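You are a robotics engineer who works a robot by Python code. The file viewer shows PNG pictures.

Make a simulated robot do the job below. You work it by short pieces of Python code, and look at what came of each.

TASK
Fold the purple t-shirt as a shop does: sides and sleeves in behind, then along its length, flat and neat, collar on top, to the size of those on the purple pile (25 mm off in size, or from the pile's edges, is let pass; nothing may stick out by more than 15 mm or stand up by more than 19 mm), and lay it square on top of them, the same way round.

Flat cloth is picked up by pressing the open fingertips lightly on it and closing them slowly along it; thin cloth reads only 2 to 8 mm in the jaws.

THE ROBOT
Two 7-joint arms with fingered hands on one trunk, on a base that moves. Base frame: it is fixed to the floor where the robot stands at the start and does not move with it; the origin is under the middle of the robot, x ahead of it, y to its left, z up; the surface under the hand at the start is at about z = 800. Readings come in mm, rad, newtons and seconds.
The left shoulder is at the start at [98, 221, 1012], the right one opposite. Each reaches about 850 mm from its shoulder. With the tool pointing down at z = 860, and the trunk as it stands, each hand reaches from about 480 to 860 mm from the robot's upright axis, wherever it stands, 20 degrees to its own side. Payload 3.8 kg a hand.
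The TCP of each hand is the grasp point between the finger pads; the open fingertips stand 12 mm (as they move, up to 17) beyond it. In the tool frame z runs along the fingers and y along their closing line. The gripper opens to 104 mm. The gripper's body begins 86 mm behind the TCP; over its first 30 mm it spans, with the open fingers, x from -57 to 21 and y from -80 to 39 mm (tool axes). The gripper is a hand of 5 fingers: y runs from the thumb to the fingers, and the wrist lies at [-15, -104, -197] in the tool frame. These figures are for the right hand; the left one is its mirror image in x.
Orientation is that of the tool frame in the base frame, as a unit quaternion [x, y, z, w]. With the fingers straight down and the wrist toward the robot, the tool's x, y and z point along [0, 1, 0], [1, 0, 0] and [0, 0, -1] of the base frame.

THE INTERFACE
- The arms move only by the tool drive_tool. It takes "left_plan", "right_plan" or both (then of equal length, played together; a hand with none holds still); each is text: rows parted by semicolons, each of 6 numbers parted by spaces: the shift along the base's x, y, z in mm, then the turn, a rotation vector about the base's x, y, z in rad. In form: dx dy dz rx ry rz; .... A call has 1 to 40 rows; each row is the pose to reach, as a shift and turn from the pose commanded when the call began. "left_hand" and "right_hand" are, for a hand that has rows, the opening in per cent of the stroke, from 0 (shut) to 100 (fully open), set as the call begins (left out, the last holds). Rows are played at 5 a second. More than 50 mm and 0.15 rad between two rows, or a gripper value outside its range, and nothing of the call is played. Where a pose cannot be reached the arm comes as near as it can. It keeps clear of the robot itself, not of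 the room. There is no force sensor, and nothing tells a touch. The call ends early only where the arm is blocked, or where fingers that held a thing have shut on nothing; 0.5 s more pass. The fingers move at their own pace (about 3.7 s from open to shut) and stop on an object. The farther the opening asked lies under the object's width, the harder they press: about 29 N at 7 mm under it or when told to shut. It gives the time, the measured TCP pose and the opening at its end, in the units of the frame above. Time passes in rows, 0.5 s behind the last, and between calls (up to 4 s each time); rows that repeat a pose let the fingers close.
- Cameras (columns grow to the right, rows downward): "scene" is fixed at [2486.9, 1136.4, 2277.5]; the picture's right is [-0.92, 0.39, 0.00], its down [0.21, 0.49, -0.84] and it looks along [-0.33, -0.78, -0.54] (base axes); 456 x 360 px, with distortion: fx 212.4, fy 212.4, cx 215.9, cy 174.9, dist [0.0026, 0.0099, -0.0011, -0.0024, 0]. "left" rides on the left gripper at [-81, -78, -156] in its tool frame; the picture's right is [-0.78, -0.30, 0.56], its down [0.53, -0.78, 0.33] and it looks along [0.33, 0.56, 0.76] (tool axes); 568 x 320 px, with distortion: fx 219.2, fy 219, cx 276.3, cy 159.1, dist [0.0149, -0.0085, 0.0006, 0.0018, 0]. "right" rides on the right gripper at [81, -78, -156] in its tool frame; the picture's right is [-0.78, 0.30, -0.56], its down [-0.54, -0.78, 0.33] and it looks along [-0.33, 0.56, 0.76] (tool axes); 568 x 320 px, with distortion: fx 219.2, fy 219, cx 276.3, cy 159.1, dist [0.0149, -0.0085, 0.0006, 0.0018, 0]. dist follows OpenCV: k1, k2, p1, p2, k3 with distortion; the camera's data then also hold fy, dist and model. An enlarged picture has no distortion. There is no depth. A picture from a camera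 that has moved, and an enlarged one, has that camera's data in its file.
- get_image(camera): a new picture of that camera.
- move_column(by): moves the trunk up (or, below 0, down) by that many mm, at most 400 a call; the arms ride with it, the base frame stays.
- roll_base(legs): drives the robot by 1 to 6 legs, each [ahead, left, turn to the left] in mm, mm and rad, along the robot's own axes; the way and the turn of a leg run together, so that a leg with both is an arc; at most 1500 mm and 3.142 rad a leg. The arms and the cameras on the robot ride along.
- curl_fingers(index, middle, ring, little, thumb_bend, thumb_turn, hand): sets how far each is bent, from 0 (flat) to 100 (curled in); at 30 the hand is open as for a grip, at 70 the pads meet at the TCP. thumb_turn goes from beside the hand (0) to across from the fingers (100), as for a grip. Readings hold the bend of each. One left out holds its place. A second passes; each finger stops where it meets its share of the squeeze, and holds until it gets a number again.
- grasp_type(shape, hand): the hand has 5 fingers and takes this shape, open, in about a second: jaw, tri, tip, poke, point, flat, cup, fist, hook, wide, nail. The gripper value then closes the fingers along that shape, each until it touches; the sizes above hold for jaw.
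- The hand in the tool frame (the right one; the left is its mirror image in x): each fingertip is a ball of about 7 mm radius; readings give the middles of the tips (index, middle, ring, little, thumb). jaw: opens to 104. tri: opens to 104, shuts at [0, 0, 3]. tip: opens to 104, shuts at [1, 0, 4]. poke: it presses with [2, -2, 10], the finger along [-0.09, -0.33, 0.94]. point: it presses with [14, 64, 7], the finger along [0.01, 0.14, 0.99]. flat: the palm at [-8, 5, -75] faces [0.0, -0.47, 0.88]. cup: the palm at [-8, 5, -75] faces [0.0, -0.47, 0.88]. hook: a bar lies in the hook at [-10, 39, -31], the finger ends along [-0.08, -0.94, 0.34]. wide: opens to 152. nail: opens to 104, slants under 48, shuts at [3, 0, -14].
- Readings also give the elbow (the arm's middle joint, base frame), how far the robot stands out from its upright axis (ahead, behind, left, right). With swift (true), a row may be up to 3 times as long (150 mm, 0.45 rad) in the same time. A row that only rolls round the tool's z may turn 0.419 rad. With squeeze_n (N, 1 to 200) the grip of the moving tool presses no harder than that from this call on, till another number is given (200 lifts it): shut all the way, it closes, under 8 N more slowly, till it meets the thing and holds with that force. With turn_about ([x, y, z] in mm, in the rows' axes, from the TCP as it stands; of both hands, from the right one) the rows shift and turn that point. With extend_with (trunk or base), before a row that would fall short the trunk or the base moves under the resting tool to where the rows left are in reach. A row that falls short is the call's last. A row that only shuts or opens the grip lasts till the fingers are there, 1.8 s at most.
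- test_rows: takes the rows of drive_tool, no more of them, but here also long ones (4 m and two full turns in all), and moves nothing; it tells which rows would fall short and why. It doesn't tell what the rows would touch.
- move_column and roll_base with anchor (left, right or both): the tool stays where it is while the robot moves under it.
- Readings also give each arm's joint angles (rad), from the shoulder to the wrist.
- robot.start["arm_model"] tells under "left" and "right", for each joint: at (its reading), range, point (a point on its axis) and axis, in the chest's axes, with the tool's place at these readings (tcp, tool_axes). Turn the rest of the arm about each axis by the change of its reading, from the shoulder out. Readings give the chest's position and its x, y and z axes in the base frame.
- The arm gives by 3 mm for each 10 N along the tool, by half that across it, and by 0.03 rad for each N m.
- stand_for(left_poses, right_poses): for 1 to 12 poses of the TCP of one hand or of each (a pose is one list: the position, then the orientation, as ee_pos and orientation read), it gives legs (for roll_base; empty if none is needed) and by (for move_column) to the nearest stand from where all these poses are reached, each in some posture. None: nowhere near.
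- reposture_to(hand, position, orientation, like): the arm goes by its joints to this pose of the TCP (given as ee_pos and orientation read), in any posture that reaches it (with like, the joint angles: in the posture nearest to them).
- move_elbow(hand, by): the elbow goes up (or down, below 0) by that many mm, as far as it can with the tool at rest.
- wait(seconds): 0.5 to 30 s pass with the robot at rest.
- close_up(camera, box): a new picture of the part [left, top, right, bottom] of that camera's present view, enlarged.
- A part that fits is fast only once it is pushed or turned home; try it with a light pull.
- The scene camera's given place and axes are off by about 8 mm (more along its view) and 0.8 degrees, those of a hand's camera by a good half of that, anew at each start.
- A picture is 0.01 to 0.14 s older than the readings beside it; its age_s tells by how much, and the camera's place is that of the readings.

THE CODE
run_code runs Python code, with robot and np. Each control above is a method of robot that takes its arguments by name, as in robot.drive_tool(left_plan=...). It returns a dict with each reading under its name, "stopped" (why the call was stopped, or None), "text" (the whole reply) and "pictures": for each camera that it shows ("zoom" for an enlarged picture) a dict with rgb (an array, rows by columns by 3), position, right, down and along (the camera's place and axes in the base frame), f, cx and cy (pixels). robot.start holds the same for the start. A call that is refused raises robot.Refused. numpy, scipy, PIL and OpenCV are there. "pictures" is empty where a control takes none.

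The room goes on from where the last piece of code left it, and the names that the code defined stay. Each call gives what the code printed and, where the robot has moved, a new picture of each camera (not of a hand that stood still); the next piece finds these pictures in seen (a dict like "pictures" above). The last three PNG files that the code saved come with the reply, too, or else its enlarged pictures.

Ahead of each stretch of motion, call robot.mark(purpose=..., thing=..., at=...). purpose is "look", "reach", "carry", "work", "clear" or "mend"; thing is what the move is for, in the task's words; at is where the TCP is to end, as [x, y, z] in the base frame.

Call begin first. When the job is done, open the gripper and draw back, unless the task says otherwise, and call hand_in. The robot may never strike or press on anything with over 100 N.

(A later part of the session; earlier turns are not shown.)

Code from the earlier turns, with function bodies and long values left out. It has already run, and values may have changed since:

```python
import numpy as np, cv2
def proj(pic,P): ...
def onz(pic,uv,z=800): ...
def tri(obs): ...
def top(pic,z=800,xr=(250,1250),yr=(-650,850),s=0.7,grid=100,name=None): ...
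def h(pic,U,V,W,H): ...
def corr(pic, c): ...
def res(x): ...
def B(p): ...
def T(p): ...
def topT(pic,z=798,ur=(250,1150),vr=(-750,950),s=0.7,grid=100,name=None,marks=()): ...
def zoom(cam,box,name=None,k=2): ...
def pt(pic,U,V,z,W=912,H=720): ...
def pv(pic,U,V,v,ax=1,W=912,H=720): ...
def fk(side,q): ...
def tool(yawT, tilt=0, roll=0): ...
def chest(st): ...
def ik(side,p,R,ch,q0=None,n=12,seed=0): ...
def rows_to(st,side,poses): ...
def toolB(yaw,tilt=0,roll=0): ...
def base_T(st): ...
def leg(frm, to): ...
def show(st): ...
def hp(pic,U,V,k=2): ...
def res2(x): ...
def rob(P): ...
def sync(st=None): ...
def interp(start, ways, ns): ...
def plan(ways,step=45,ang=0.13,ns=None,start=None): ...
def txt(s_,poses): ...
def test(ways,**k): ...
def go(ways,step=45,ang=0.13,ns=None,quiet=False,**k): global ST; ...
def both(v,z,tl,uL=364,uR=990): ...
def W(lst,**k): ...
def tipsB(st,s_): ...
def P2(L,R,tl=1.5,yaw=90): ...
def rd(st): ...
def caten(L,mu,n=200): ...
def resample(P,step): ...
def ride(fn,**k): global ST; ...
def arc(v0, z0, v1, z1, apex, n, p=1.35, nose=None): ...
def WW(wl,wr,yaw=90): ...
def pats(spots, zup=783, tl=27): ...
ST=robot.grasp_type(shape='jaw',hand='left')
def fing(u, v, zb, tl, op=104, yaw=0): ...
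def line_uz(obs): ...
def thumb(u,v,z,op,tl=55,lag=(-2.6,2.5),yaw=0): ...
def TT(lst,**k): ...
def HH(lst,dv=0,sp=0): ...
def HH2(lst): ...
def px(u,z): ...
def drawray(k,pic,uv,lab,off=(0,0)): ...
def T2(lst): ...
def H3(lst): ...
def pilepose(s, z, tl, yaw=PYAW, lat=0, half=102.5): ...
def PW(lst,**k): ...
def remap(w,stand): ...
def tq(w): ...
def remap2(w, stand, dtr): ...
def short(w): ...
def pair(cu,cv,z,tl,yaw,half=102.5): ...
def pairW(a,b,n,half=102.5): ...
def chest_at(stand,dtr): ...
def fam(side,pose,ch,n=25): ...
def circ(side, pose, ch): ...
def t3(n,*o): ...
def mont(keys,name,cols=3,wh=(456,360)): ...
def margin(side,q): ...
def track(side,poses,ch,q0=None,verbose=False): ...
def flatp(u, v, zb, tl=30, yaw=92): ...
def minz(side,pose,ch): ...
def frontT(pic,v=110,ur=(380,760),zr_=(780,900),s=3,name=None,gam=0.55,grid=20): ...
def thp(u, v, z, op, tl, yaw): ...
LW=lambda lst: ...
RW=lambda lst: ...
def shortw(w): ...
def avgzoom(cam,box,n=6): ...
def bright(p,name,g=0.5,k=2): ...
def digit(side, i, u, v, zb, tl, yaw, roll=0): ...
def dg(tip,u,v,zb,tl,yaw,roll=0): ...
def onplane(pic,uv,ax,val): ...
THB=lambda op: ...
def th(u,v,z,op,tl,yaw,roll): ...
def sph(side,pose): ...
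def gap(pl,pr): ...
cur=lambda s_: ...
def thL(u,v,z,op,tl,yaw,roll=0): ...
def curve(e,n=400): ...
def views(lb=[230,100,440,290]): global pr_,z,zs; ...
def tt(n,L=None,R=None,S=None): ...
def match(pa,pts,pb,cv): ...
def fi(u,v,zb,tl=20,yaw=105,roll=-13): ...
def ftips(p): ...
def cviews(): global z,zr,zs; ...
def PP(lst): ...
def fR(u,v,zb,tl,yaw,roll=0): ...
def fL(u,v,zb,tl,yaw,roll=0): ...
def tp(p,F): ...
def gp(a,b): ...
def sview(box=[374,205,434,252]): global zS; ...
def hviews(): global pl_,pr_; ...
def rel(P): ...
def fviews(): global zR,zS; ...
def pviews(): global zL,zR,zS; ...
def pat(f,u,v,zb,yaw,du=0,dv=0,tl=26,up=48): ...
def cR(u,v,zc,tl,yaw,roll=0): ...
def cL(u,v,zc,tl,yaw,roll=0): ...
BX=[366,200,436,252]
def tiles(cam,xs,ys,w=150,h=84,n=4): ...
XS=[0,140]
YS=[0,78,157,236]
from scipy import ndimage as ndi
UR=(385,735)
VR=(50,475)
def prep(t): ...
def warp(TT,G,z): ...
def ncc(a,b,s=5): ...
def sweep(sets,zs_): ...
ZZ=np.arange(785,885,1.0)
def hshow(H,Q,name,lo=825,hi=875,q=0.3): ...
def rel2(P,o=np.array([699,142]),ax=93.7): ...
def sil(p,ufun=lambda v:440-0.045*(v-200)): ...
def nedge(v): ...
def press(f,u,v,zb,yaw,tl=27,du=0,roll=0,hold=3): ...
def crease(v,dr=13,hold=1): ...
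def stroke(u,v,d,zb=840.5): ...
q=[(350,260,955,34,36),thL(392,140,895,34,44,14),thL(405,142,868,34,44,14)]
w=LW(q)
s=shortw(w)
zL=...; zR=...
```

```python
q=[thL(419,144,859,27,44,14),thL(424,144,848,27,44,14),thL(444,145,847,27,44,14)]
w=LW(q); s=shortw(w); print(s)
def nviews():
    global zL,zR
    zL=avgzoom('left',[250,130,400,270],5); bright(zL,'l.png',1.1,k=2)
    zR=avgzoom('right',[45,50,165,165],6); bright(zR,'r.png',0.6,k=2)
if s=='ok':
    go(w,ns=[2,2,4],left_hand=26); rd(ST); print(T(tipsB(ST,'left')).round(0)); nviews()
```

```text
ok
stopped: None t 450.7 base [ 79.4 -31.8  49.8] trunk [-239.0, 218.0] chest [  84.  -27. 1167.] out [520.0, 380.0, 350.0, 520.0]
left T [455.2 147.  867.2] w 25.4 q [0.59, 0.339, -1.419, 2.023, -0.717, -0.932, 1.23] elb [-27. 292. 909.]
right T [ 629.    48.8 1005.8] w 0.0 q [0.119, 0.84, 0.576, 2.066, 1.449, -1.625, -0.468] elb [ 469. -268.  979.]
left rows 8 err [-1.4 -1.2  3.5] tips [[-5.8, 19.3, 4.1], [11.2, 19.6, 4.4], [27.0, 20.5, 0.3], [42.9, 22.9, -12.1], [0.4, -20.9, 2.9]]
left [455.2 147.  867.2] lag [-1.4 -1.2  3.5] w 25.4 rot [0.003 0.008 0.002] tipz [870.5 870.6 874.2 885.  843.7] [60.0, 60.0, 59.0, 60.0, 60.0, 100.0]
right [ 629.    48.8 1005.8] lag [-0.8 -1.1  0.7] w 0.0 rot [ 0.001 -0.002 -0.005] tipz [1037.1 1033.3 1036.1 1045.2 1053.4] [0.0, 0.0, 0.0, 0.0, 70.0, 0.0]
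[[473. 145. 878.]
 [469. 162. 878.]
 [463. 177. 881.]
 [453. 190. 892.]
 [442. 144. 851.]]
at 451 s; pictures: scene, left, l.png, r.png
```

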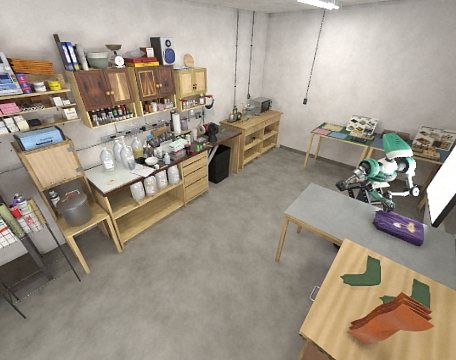

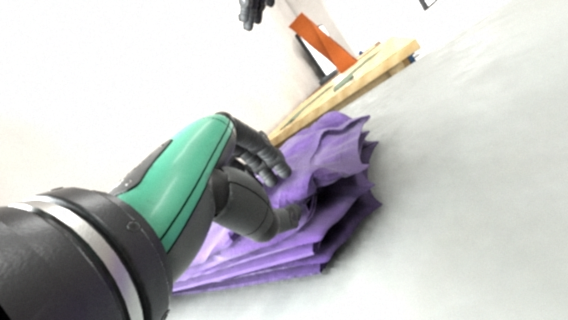

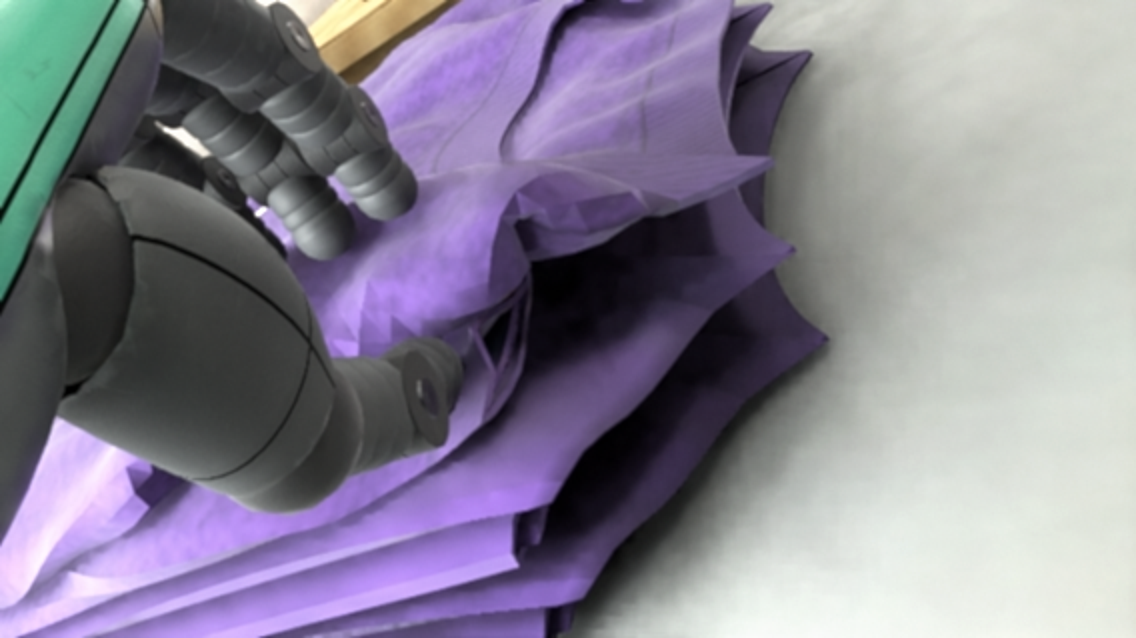

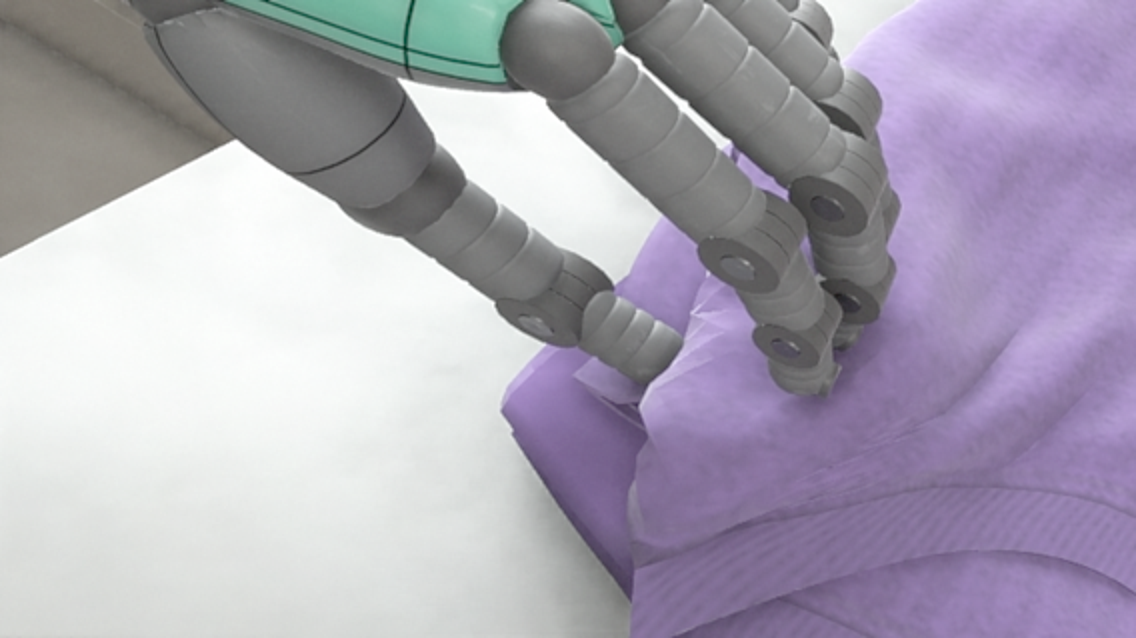

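```python
e=thL(449,146,853,0,44,14)
w=LW([e,e,(e[0]-4,e[1],e[2]+9,44,14),(e[0]-20,e[1]-1,e[2]+7,44,14)]); s=shortw(w); print(s,np.round(e))
if s=='ok':
    go(LW([e,e]),ns=[5,2],left_hand=0,quiet=True); print(ST['left_fingertips'])
    go(LW([(e[0]-4,e[1],e[2]+9,44,14),(e[0]-20,e[1]-1,e[2]+7,44,14)]),ns=[2,3],quiet=True); rd(ST); nviews()
```

```text
ok [452. 147. 860.  44.  14.   0.]
[[-7.7, 6.8, 4.8], [11.6, 4.1, 5.9], [27.3, -0.3, 1.1], [41.4, 1.6, -12.0], [0.0, -8.3, 3.8]]
left [431.4 144.4 869.6] lag [-0.8 -1.4  2.2] w 0.0 rot [0.002 0.006 0.   ] tipz [863.8 861.1 861.7 872.5 854.1] [67.0, 70.0, 72.0, 72.0, 70.0, 100.0]
right [ 629.5   48.9 1005.6] lag [-0.3 -1.   0.5] w 0.0 rot [ 0.001 -0.002 -0.005] tipz [1036.9 1033.1 1035.9 1045.  1053.2] [0.0, 0.0, 0.0, 0.0, 70.0, 0.0]
at 454 s; pictures: scene, left, l.png, r.png
```

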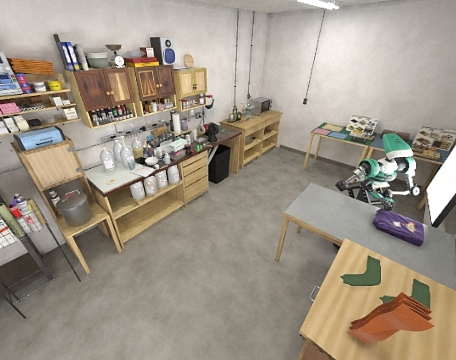

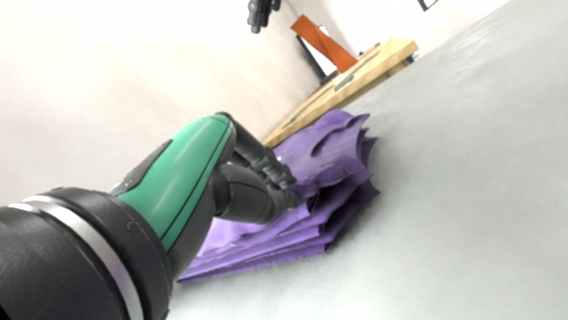

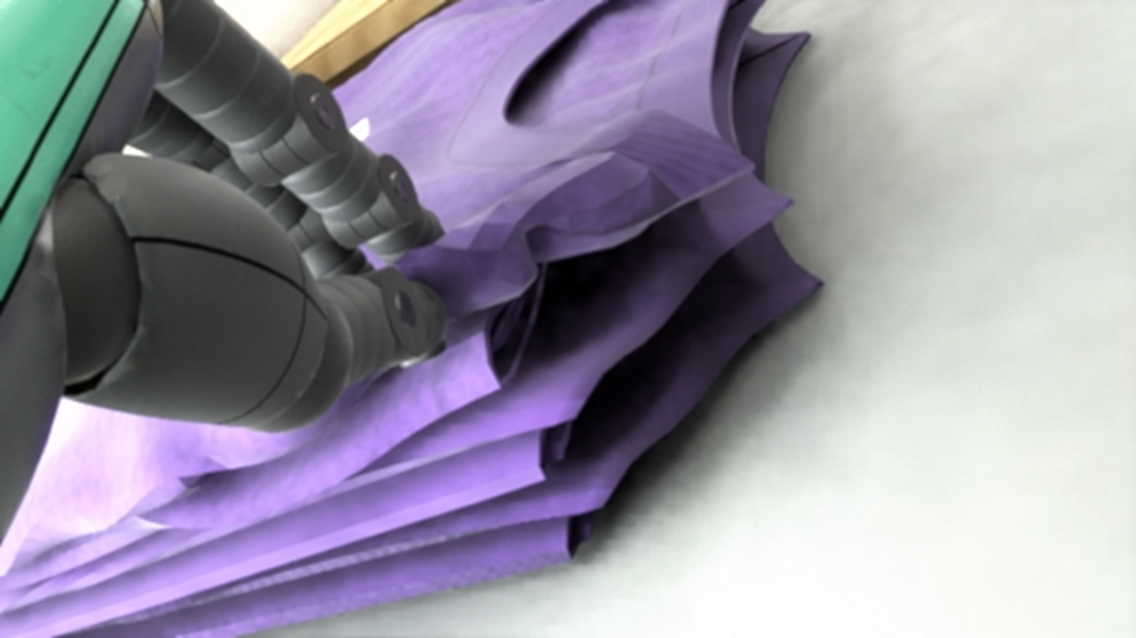

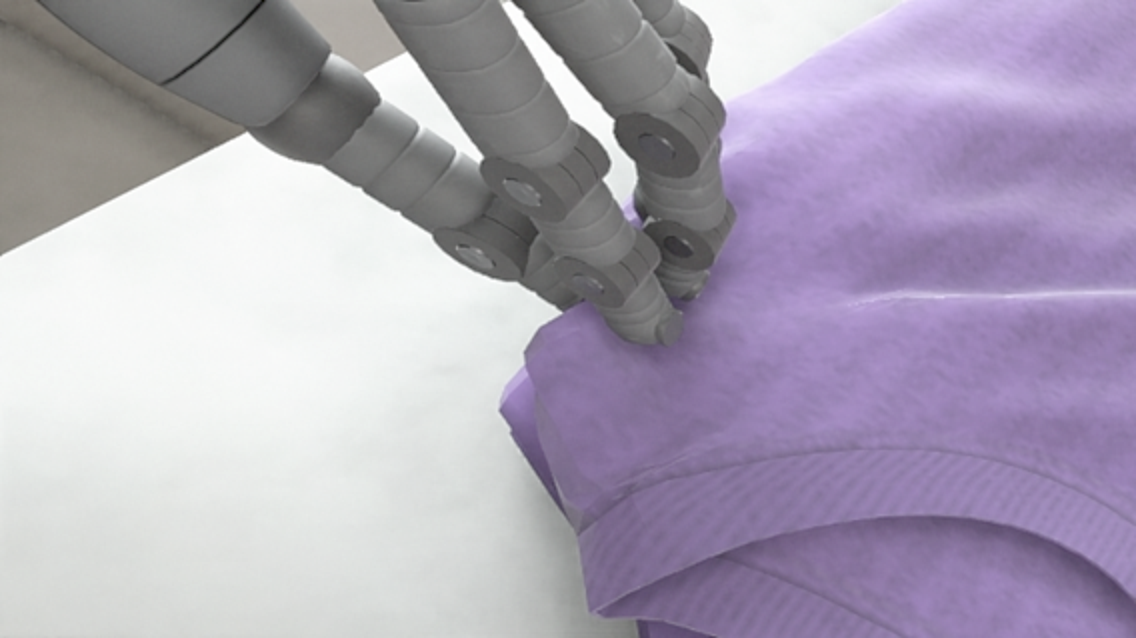

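```python
robot.mark(purpose='clear',thing='purple t-shirt',at=B(np.array([395,140,900.])).tolist())
w0=LW([(431,145,861,44,14)]); w=LW([(437,146,868,44,14),(437,146,869,44,14),(412,141,871,44,14),(395,138,905,42,14)]); s=shortw(w); print(s)
if s=='ok':
    go(w0,ns=[2],quiet=True)
    go(w,ns=[3,2,3,2],left_hand=24); rd(ST)
    zL=avgzoom('left',[230,110,420,290],5); bright(zL,'l.png',1.1,k=2)
    zR=avgzoom('right',[60,20,300,230],6); bright(zR,'r.png',0.6,k=2)
    zS=avgzoom('scene',BX,8); bright(zS,'s.png',0.6,k=2)
```

```text
ok
stopped: None t 457.5 base [ 79.4 -31.9  49.8] trunk [-239.0, 218.0] chest [  85.  -27. 1167.] out [520.0, 380.0, 390.0, 520.0]
left T [393.7 137.1 906.5] w 26.8 q [0.559, 0.464, -1.44, 2.309, -0.654, -1.082, 1.114] elb [-62. 304. 915.]
right T [ 629.4   48.9 1005.5] w 0.0 q [0.119, 0.84, 0.576, 2.066, 1.449, -1.625, -0.468] elb [ 469. -268.  979.]
left rows 10 err [-1.3 -0.9  1.5] tips [[-5.3, 18.9, 4.3], [10.9, 19.4, 4.2], [28.3, 20.2, 0.7], [41.5, 21.6, -11.7], [-0.1, -20.9, 2.5]]
left [393.7 137.1 906.5] lag [-1.3 -0.9  1.5] w 26.8 rot [ 0.     0.008 -0.001] tipz [908.8 909.3 912.4 922.7 883.8] [61.0, 61.0, 61.0, 60.0, 59.0, 100.0]
right [ 629.4   48.9 1005.5] lag [-0.4 -0.9  0.4] w 0.0 rot [ 0.001 -0.002 -0.005] tipz [1036.8 1033.  1035.8 1044.9 1053.1] [0.0, 0.0, 0.0, 0.0, 70.0, 0.0]
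at 457 s; pictures: scene, left, l.png, r.png, s.png
```

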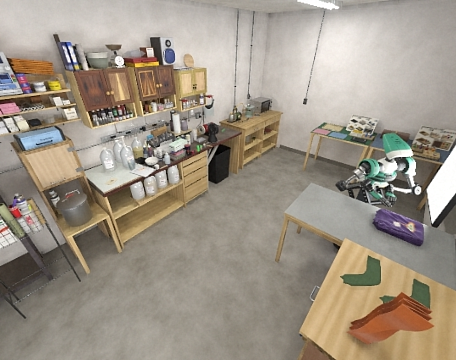

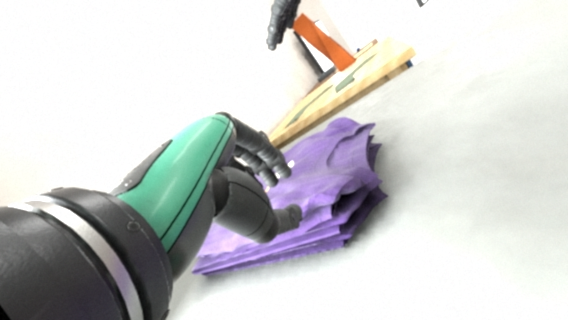

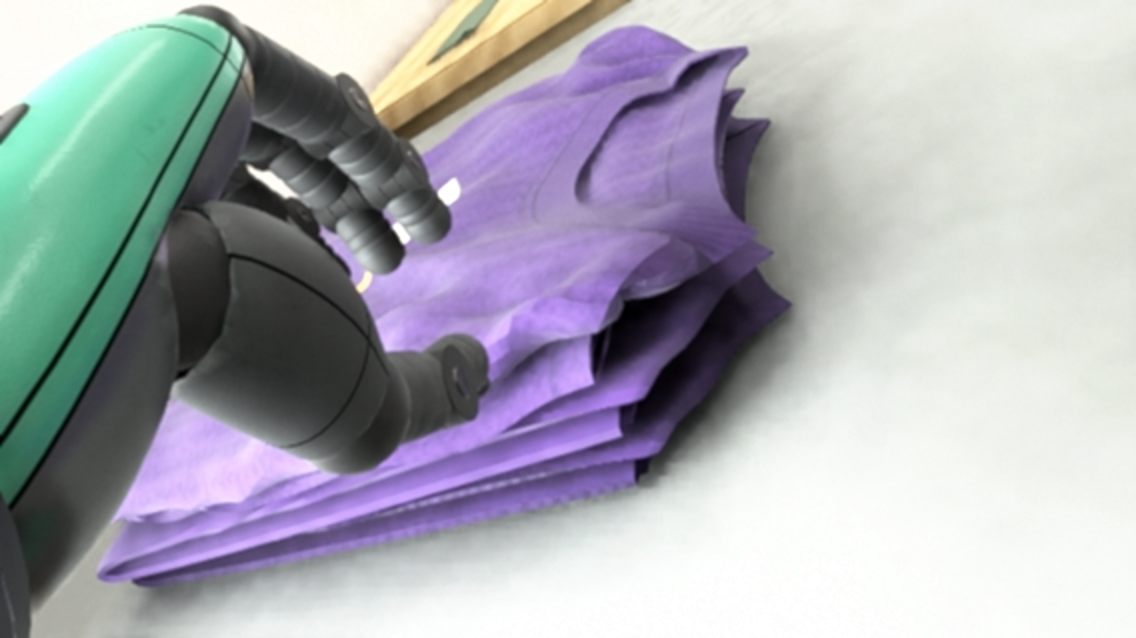

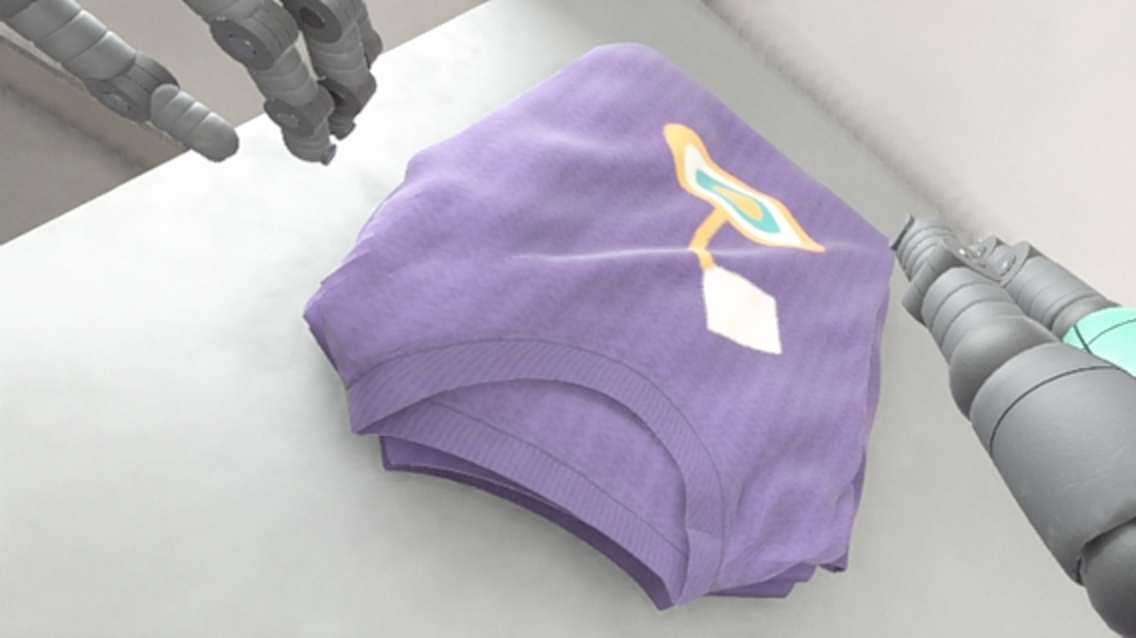

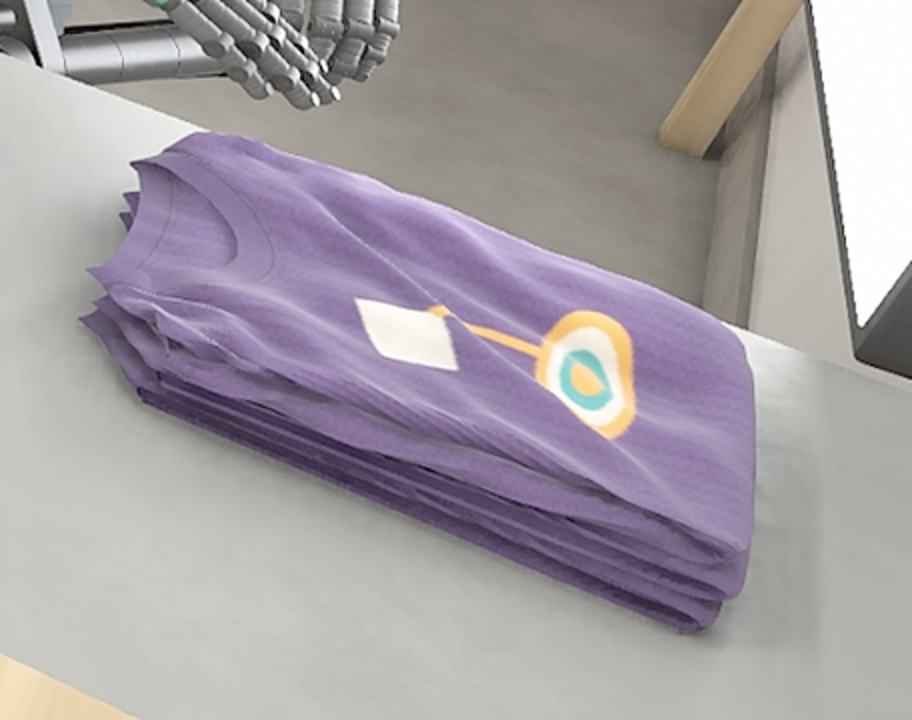

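```python
import inspect
print(rd(ST))
p=robot.get_image(camera='right')['pictures']['right']
from PIL import Image
Image.fromarray(p['rgb']).resize((1136,640),Image.LANCZOS).save('r.png')
p2=robot.get_image(camera='left')['pictures']['left']
Image.fromarray(p2['rgb']).resize((1136,640),Image.LANCZOS).save('l.png')
```

```text
left [393.7 137.1 906.5] lag [-1.3 -0.9  1.5] w 26.8 rot [ 0.     0.008 -0.001] tipz [908.8 909.3 912.4 922.7 883.8] [61.0, 61.0, 61.0, 60.0, 59.0, 100.0]
right [ 629.4   48.9 1005.5] lag [-0.4 -0.9  0.4] w 0.0 rot [ 0.001 -0.002 -0.005] tipz [1036.8 1033.  1035.8 1044.9 1053.1] [0.0, 0.0, 0.0, 0.0, 70.0, 0.0]
None
at 457 s; pictures: r.png, l.png
```

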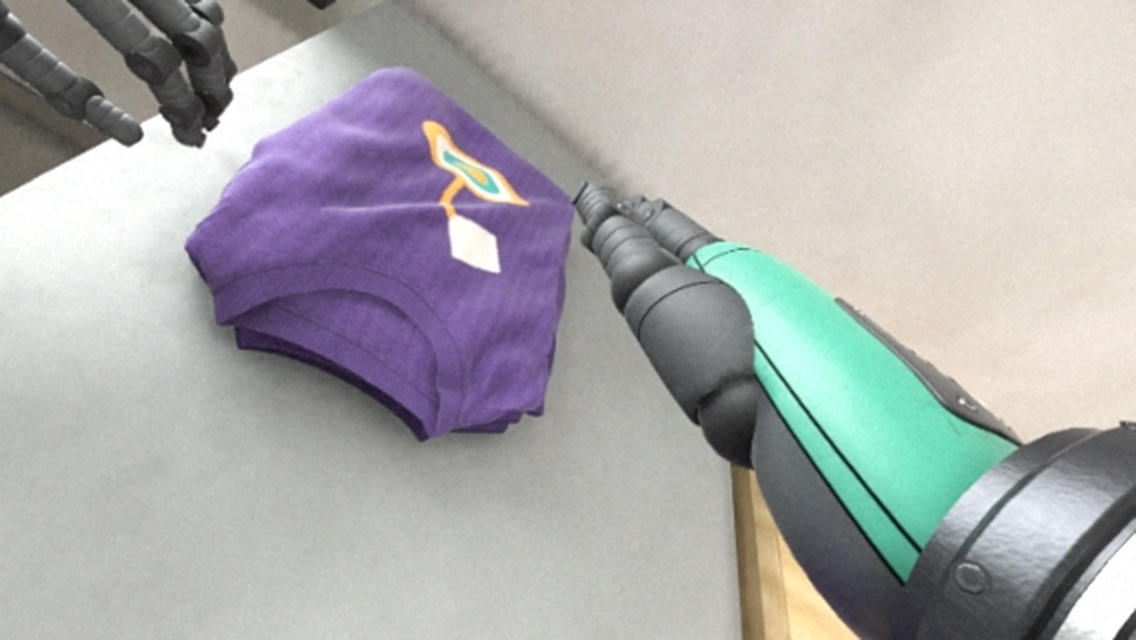

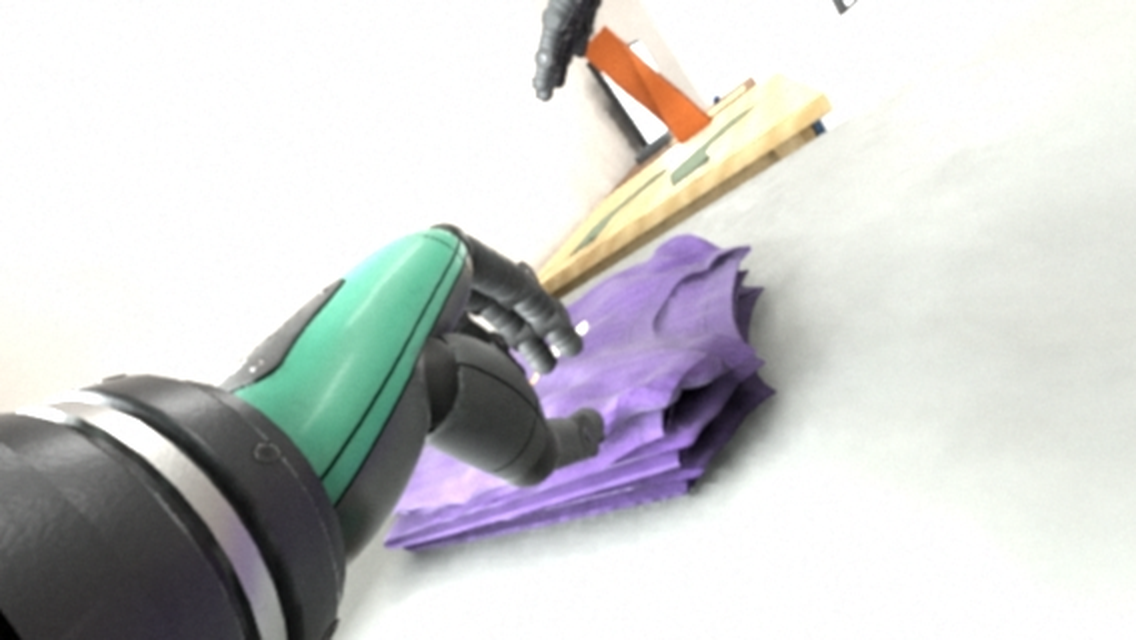

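```python
sview(BX); print(sil(zS))
zl=avgzoom('left',[220,130,400,270],6); bright(zl,'zl.png',1.2,k=2)
zr=avgzoom('right',[80,20,300,230],6); bright(zr,'zr.png',0.9,k=2)
print(XS,YS,ZZ[[0,-1]],UR,VR)
```

```text
{120: 864, 140: 870, 160: 867, 180: 869, 200: 868, 220: 867, 240: 868, 260: 867, 280: 865, 300: 863, 320: 862, 340: 862, 360: 862, 380: 860, 400: 858, 420: 848, 440: 820}
[0, 140] [0, 78, 157, 236] [785. 884.] (385, 735) (50, 475)
at 457 s; pictures: s.png, zl.png, zr.png
```

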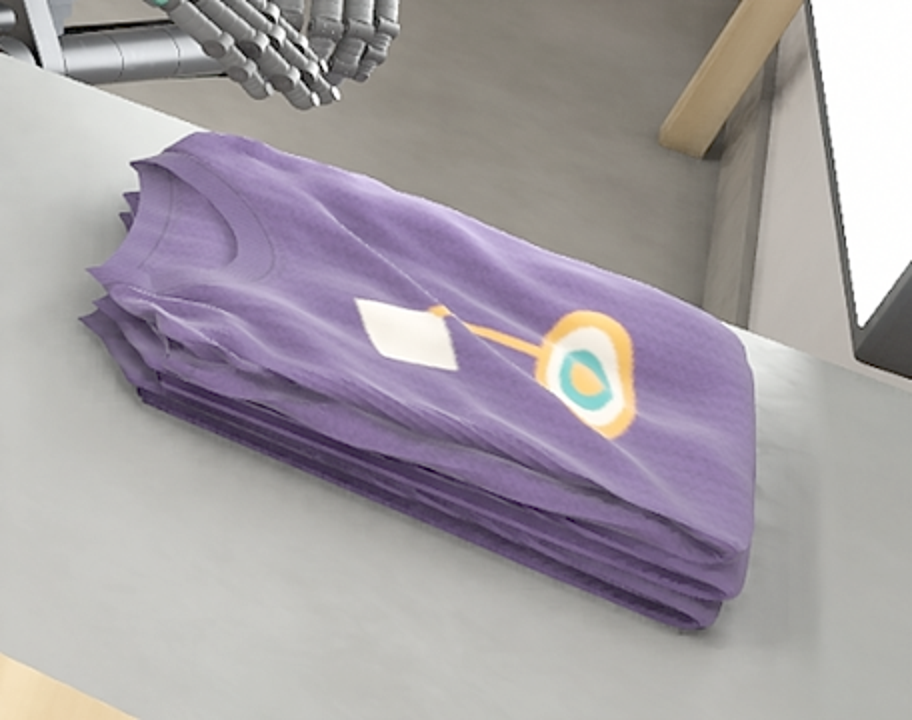

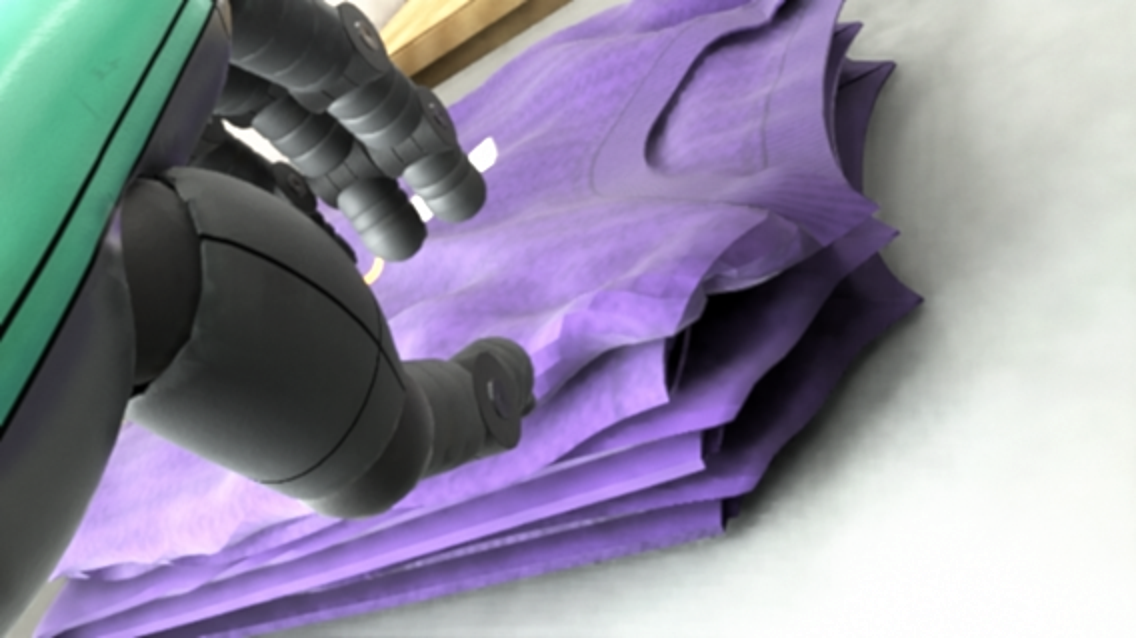

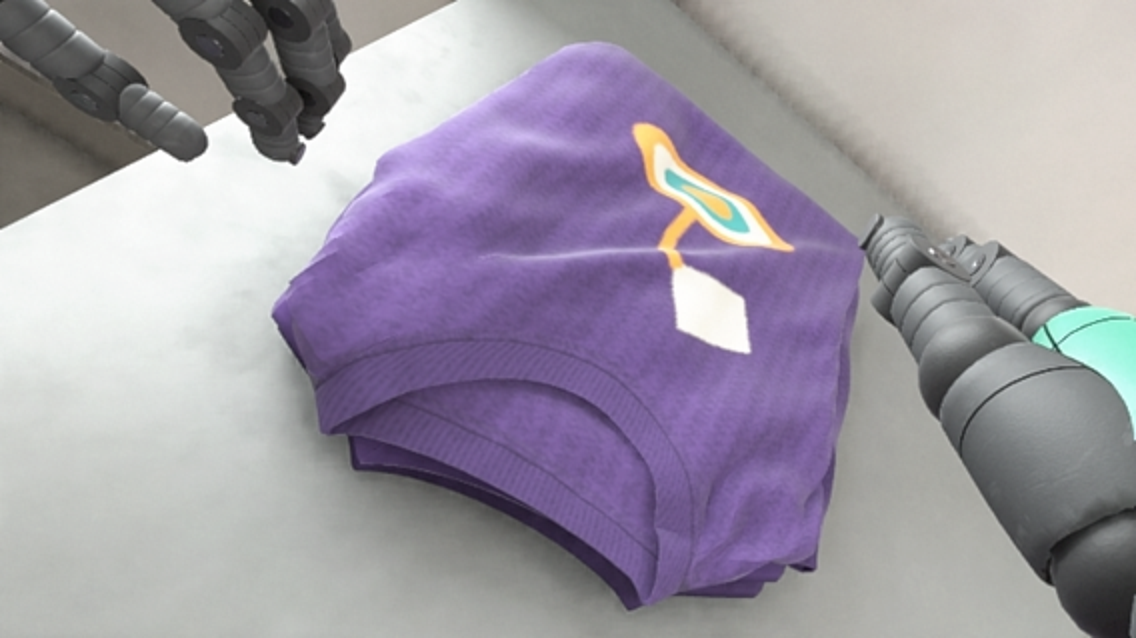

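```python
TC=tiles('right',XS,YS)
wl=[(372,160,935,38,22),(335,230,965,32,38)]
wr=[(590,55,1003,9,91),(550,60,1000,10,92)]
w={**LW(wl),**RW(wr)}
print(shortw(w))
print(fR(nedge(150)+30,150,836,26,94), fR(nedge(190)+30,190,836,26,94))
```

```text
left hand would fall short: row 2 (row 2: joint 4 at its end (1 is at the shoulder); short by 12.0 mm and 0.035 rad; the last pose is in reach with the trunk moved by 50.
(np.float64(451.6519301851655), np.float64(62.8210380994487), np.float64(779.4972035000804), 26, 94, 0) (np.float64(449.06393018516553), np.float64(102.8210380994487), np.float64(779.4972035000804), 26, 94, 0)
at 457 s; pictures: scene, 2360_zoom.png, 2361_zoom.png, 2362_zoom.png
```

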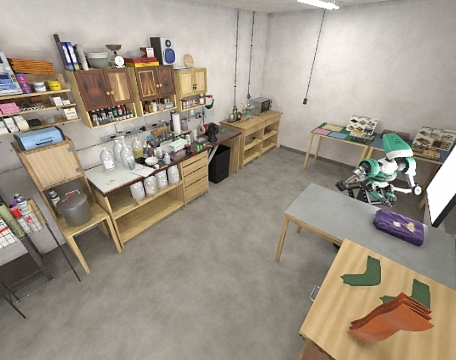

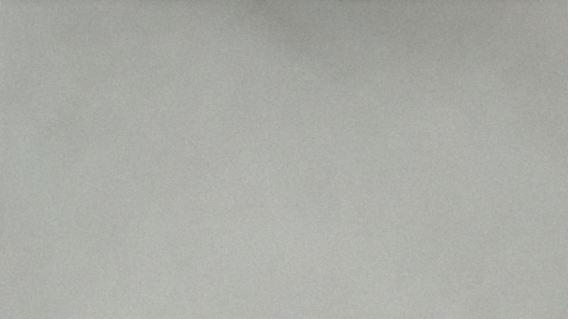

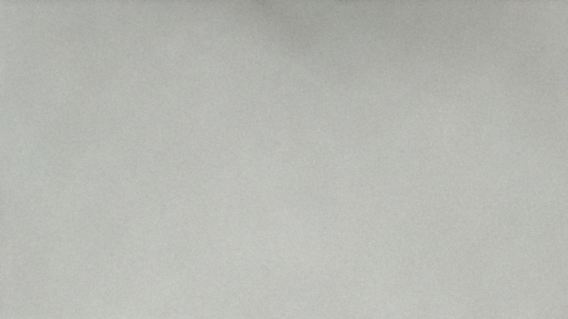

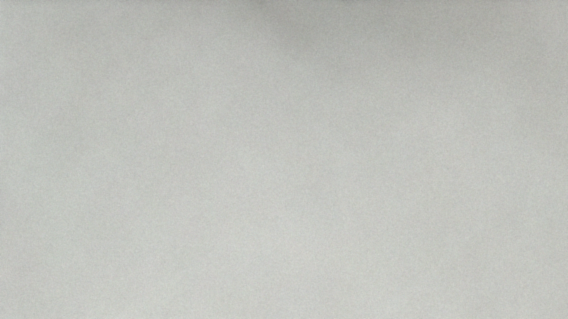

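```python
for e in [(335,300,960,30,45),(350,280,960,32,40),(360,260,960,35,35),(370,300,970,30,40),(380,240,975,35,30)]:
    w=LW([(385,170,940,39,20),e]); print(e,shortw(w))
print(T(ST['left_elbow']),T(ST['right_elbow']))
```

```text
(335, 300, 960, 30, 45) ok
(350, 280, 960, 32, 40) ok
(360, 260, 960, 35, 35) ok
(370, 300, 970, 30, 40) ok
(380, 240, 975, 35, 30) ok
[-61.8128 304.356  914.9   ] [ 468.7636 -268.2882  979.    ]
at 457 s; pictures: scene
```

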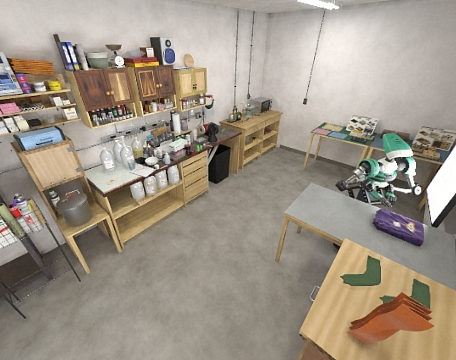

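```python
wl=[(378,175,942,39,21),(335,300,965,30,45)]
wr=[(600,53,1003,9,91),(545,60,1000,10,92)]
w={**LW(wl),**RW(wr)}
s=shortw(w); print(s)
if s=='ok':
    robot.mark(purpose='clear',thing='purple t-shirt',at=B(np.array([335,300,965])).tolist())
    go(w,ns=[2,4],quiet=True,left_hand=100)
    rd(ST); print(T(ST['left_elbow']))
    TD=tiles('right',XS,YS)
    C=sweep([TC,TD],ZZ); Cs=ndi.gaussian_filter(C,(0.7,2,2)); H=ZZ[Cs.argmax(0)]; Q=Cs.max(0); hshow(H,Q,'h.png')
    zl=robot.get_image(camera='left')['pictures']['left']; Image.fromarray(zl['rgb']).resize((1136,640),Image.LANCZOS).save('l.png')
    zr=robot.get_image(camera='right')['pictures']['right']; Image.fromarray(zr['rgb']).resize((1136,640),Image.LANCZOS).save('r.png')
```

```text
ok
left [333.9 299.  966.7] lag [-1.1 -1.   1.7] w 97.9 rot [-0.004  0.007  0.001] tipz [ 985.5  985.3  989.4 1004.6  929. ] [31.0, 30.0, 30.0, 31.0, 34.0, 97.0]
right [ 545.1   59.9 1000.4] lag [ 0.1 -0.1  0.4] w 0.0 rot [-0.003 -0.005 -0.007] tipz [1034.6 1031.3 1033.9 1042.2 1049.4] [0.0, 0.0, 0.0, 0.0, 70.0, 0.0]
[-58.1243 324.6638 930.    ]
at 462 s; pictures: scene, right, left, h.png, l.png, r.png
```

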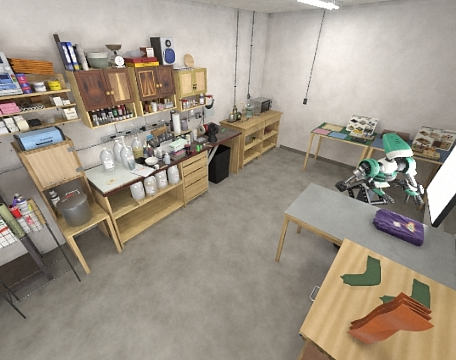

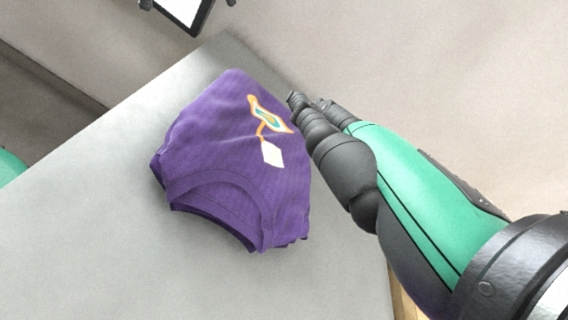

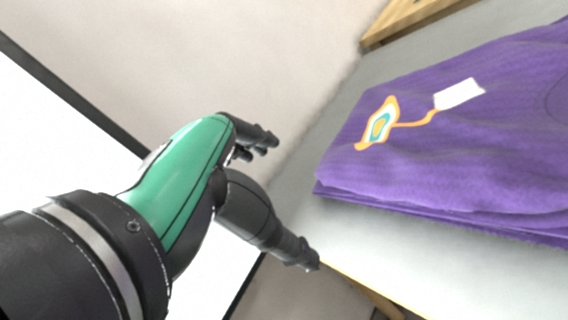

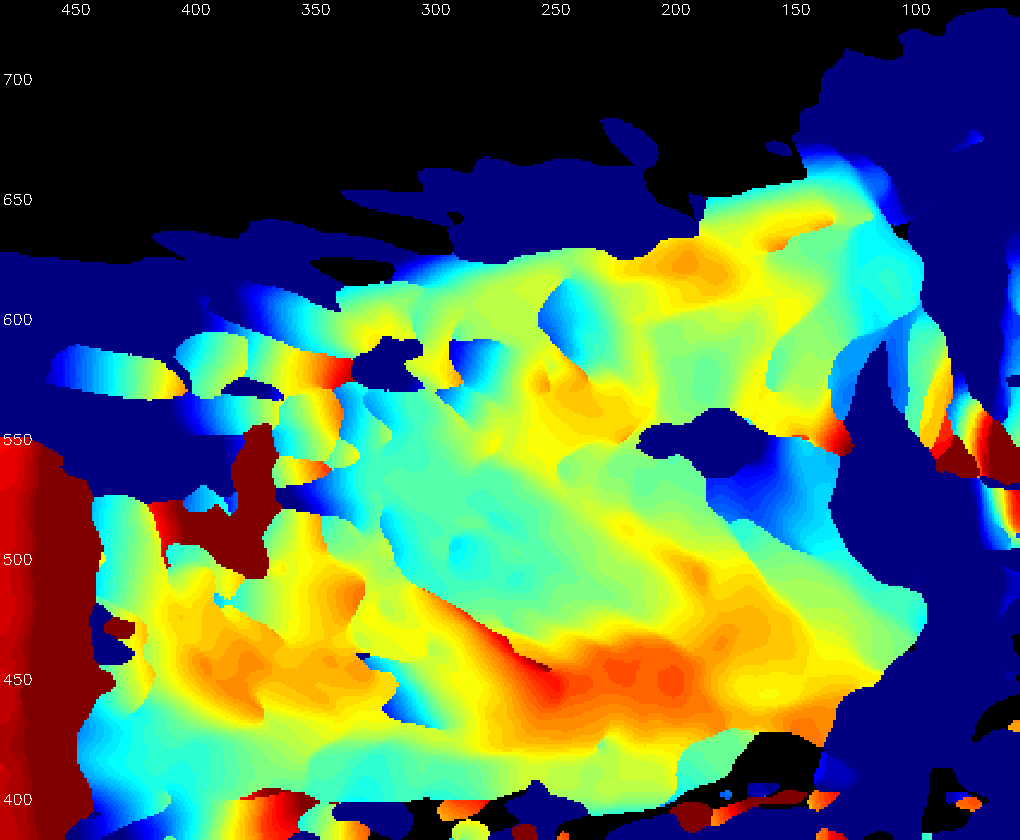

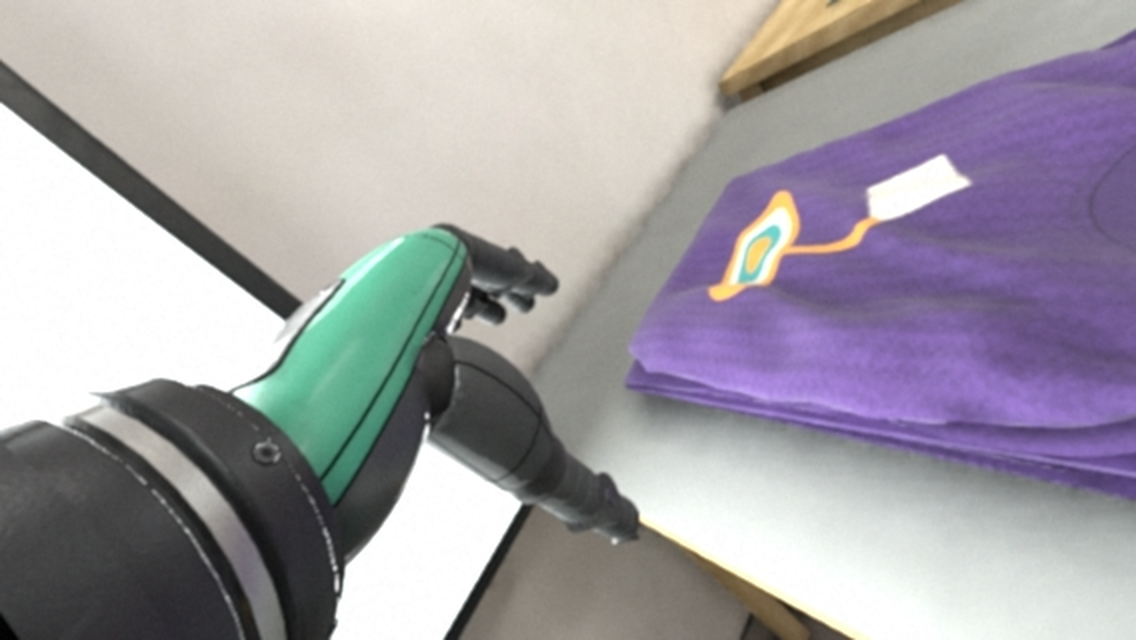

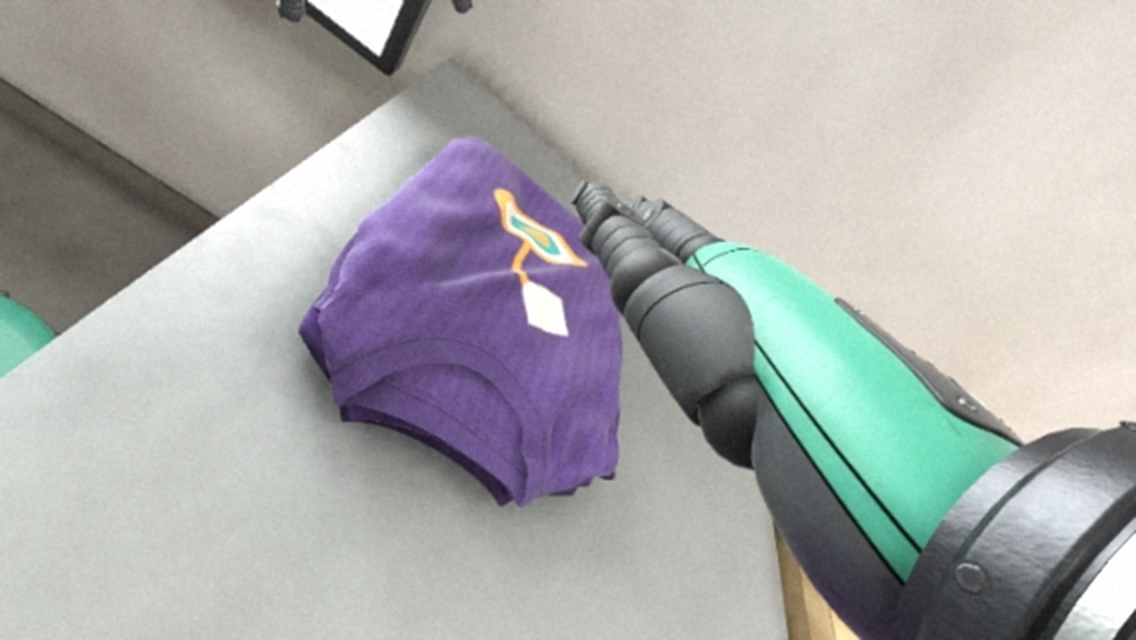

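```python
zl=avgzoom('left',[300,130,568,280],6); bright(zl,'zl.png',0.9,k=2)
zr=avgzoom('right',[130,60,330,260],6); bright(zr,'zr.png',0.8,k=2)
def Hat(u,v): return H[int(UR[1]-u),int(VR[1]-v)]
for u in range(640,425,-15): print(u,[int(Hat(u,v)) for v in range(400,110,-20)])
print([round(nedge(v)) for v in (130,190,250,320,400)])
```

```text
640 [795, 804, 794, 799, 808, 819, 794, 801, 806, 807, 805, 854, 856, 858, 846]
625 [810, 811, 807, 810, 822, 833, 843, 850, 851, 856, 860, 860, 856, 850, 845]
610 [821, 823, 837, 814, 850, 849, 852, 853, 842, 852, 856, 857, 855, 855, 846]
595 [822, 850, 835, 848, 857, 850, 851, 853, 840, 849, 851, 852, 853, 851, 847]
580 [789, 853, 854, 864, 813, 854, 838, 853, 857, 852, 852, 849, 856, 852, 838]
565 [828, 842, 855, 858, 840, 847, 847, 853, 858, 858, 852, 786, 856, 855, 785]
550 [814, 827, 841, 854, 848, 847, 852, 855, 857, 855, 806, 807, 822, 842, 876]
535 [811, 825, 850, 837, 847, 848, 848, 849, 852, 851, 850, 833, 832, 841, 785]
520 [875, 884, 849, 845, 847, 847, 849, 847, 851, 855, 852, 851, 835, 841, 794]
505 [846, 884, 853, 858, 852, 846, 845, 849, 850, 853, 858, 855, 849, 848, 795]
490 [855, 856, 854, 859, 854, 859, 847, 847, 850, 851, 854, 859, 858, 852, 849]
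475 [858, 859, 854, 859, 856, 856, 862, 850, 853, 857, 856, 860, 860, 856, 853]
460 [859, 861, 859, 861, 841, 854, 857, 867, 861, 865, 864, 861, 859, 858, 856]
445 [854, 861, 858, 860, 857, 846, 856, 862, 865, 863, 864, 862, 857, 859, 814]
430 [848, 851, 853, 855, 853, 854, 855, 860, 861, 857, 859, 861, 854, 863, 813]
[428, 424, 420, 415, 410]
at 464 s; pictures: zl.png, zr.png
```

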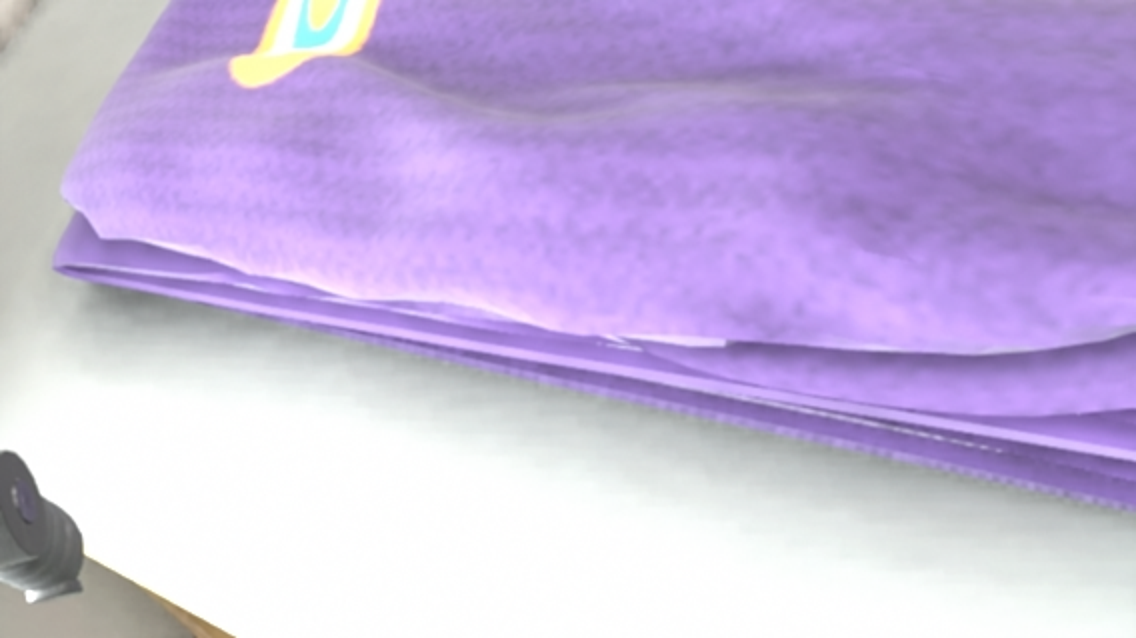

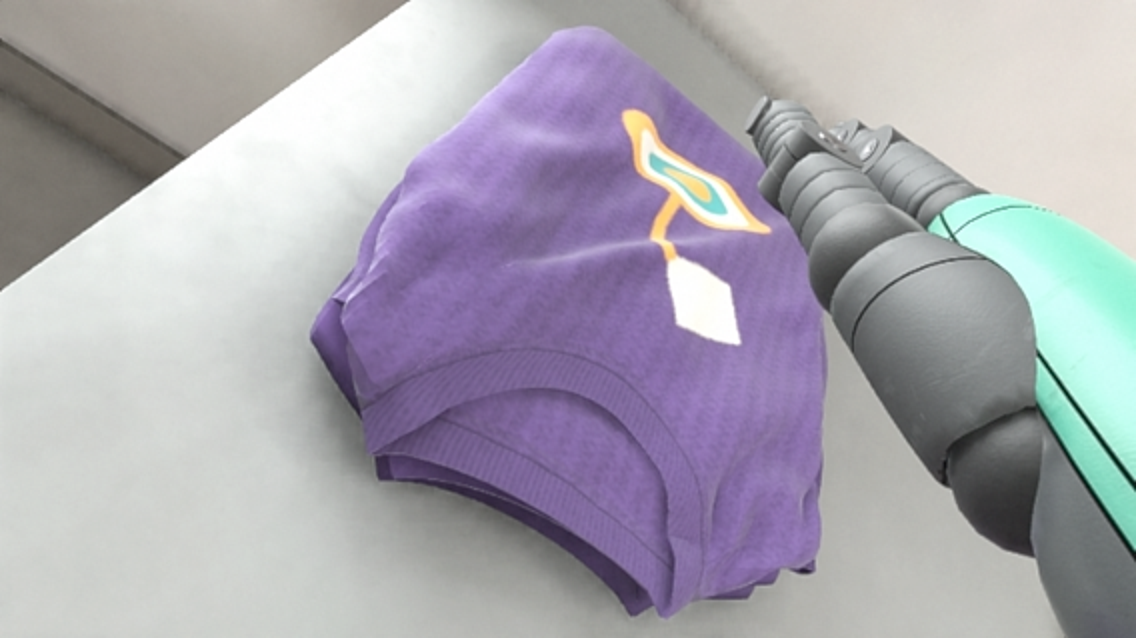

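```python
e1=nedge(250)+33; e2=nedge(180)+31
wr=[fR(e1+20,235,935,20,93),fR(e1,252,885,26,94),fR(e1,252,858,27,94),fR(e1,252,842,27,94),fR(e1,252,831,27,94),fR(e1,252,831,27,94),fR(e1,252,880,27,94),
    fR(e2,182,884,27,94),fR(e2,182,858,27,94),fR(e2,182,842,27,94),fR(e2,182,831,27,94),fR(e2,182,831,27,94),fR(e2,182,882,27,94)]
w=RW(wr); s=shortw(w); print(s)
print(np.round(wr[0],0),np.round(wr[4],0))
```

```text
ok
[467. 142. 888.  20.  93.   0.] [448. 166. 773.  27.  94.   0.]
at 466 s; pictures: scene
```

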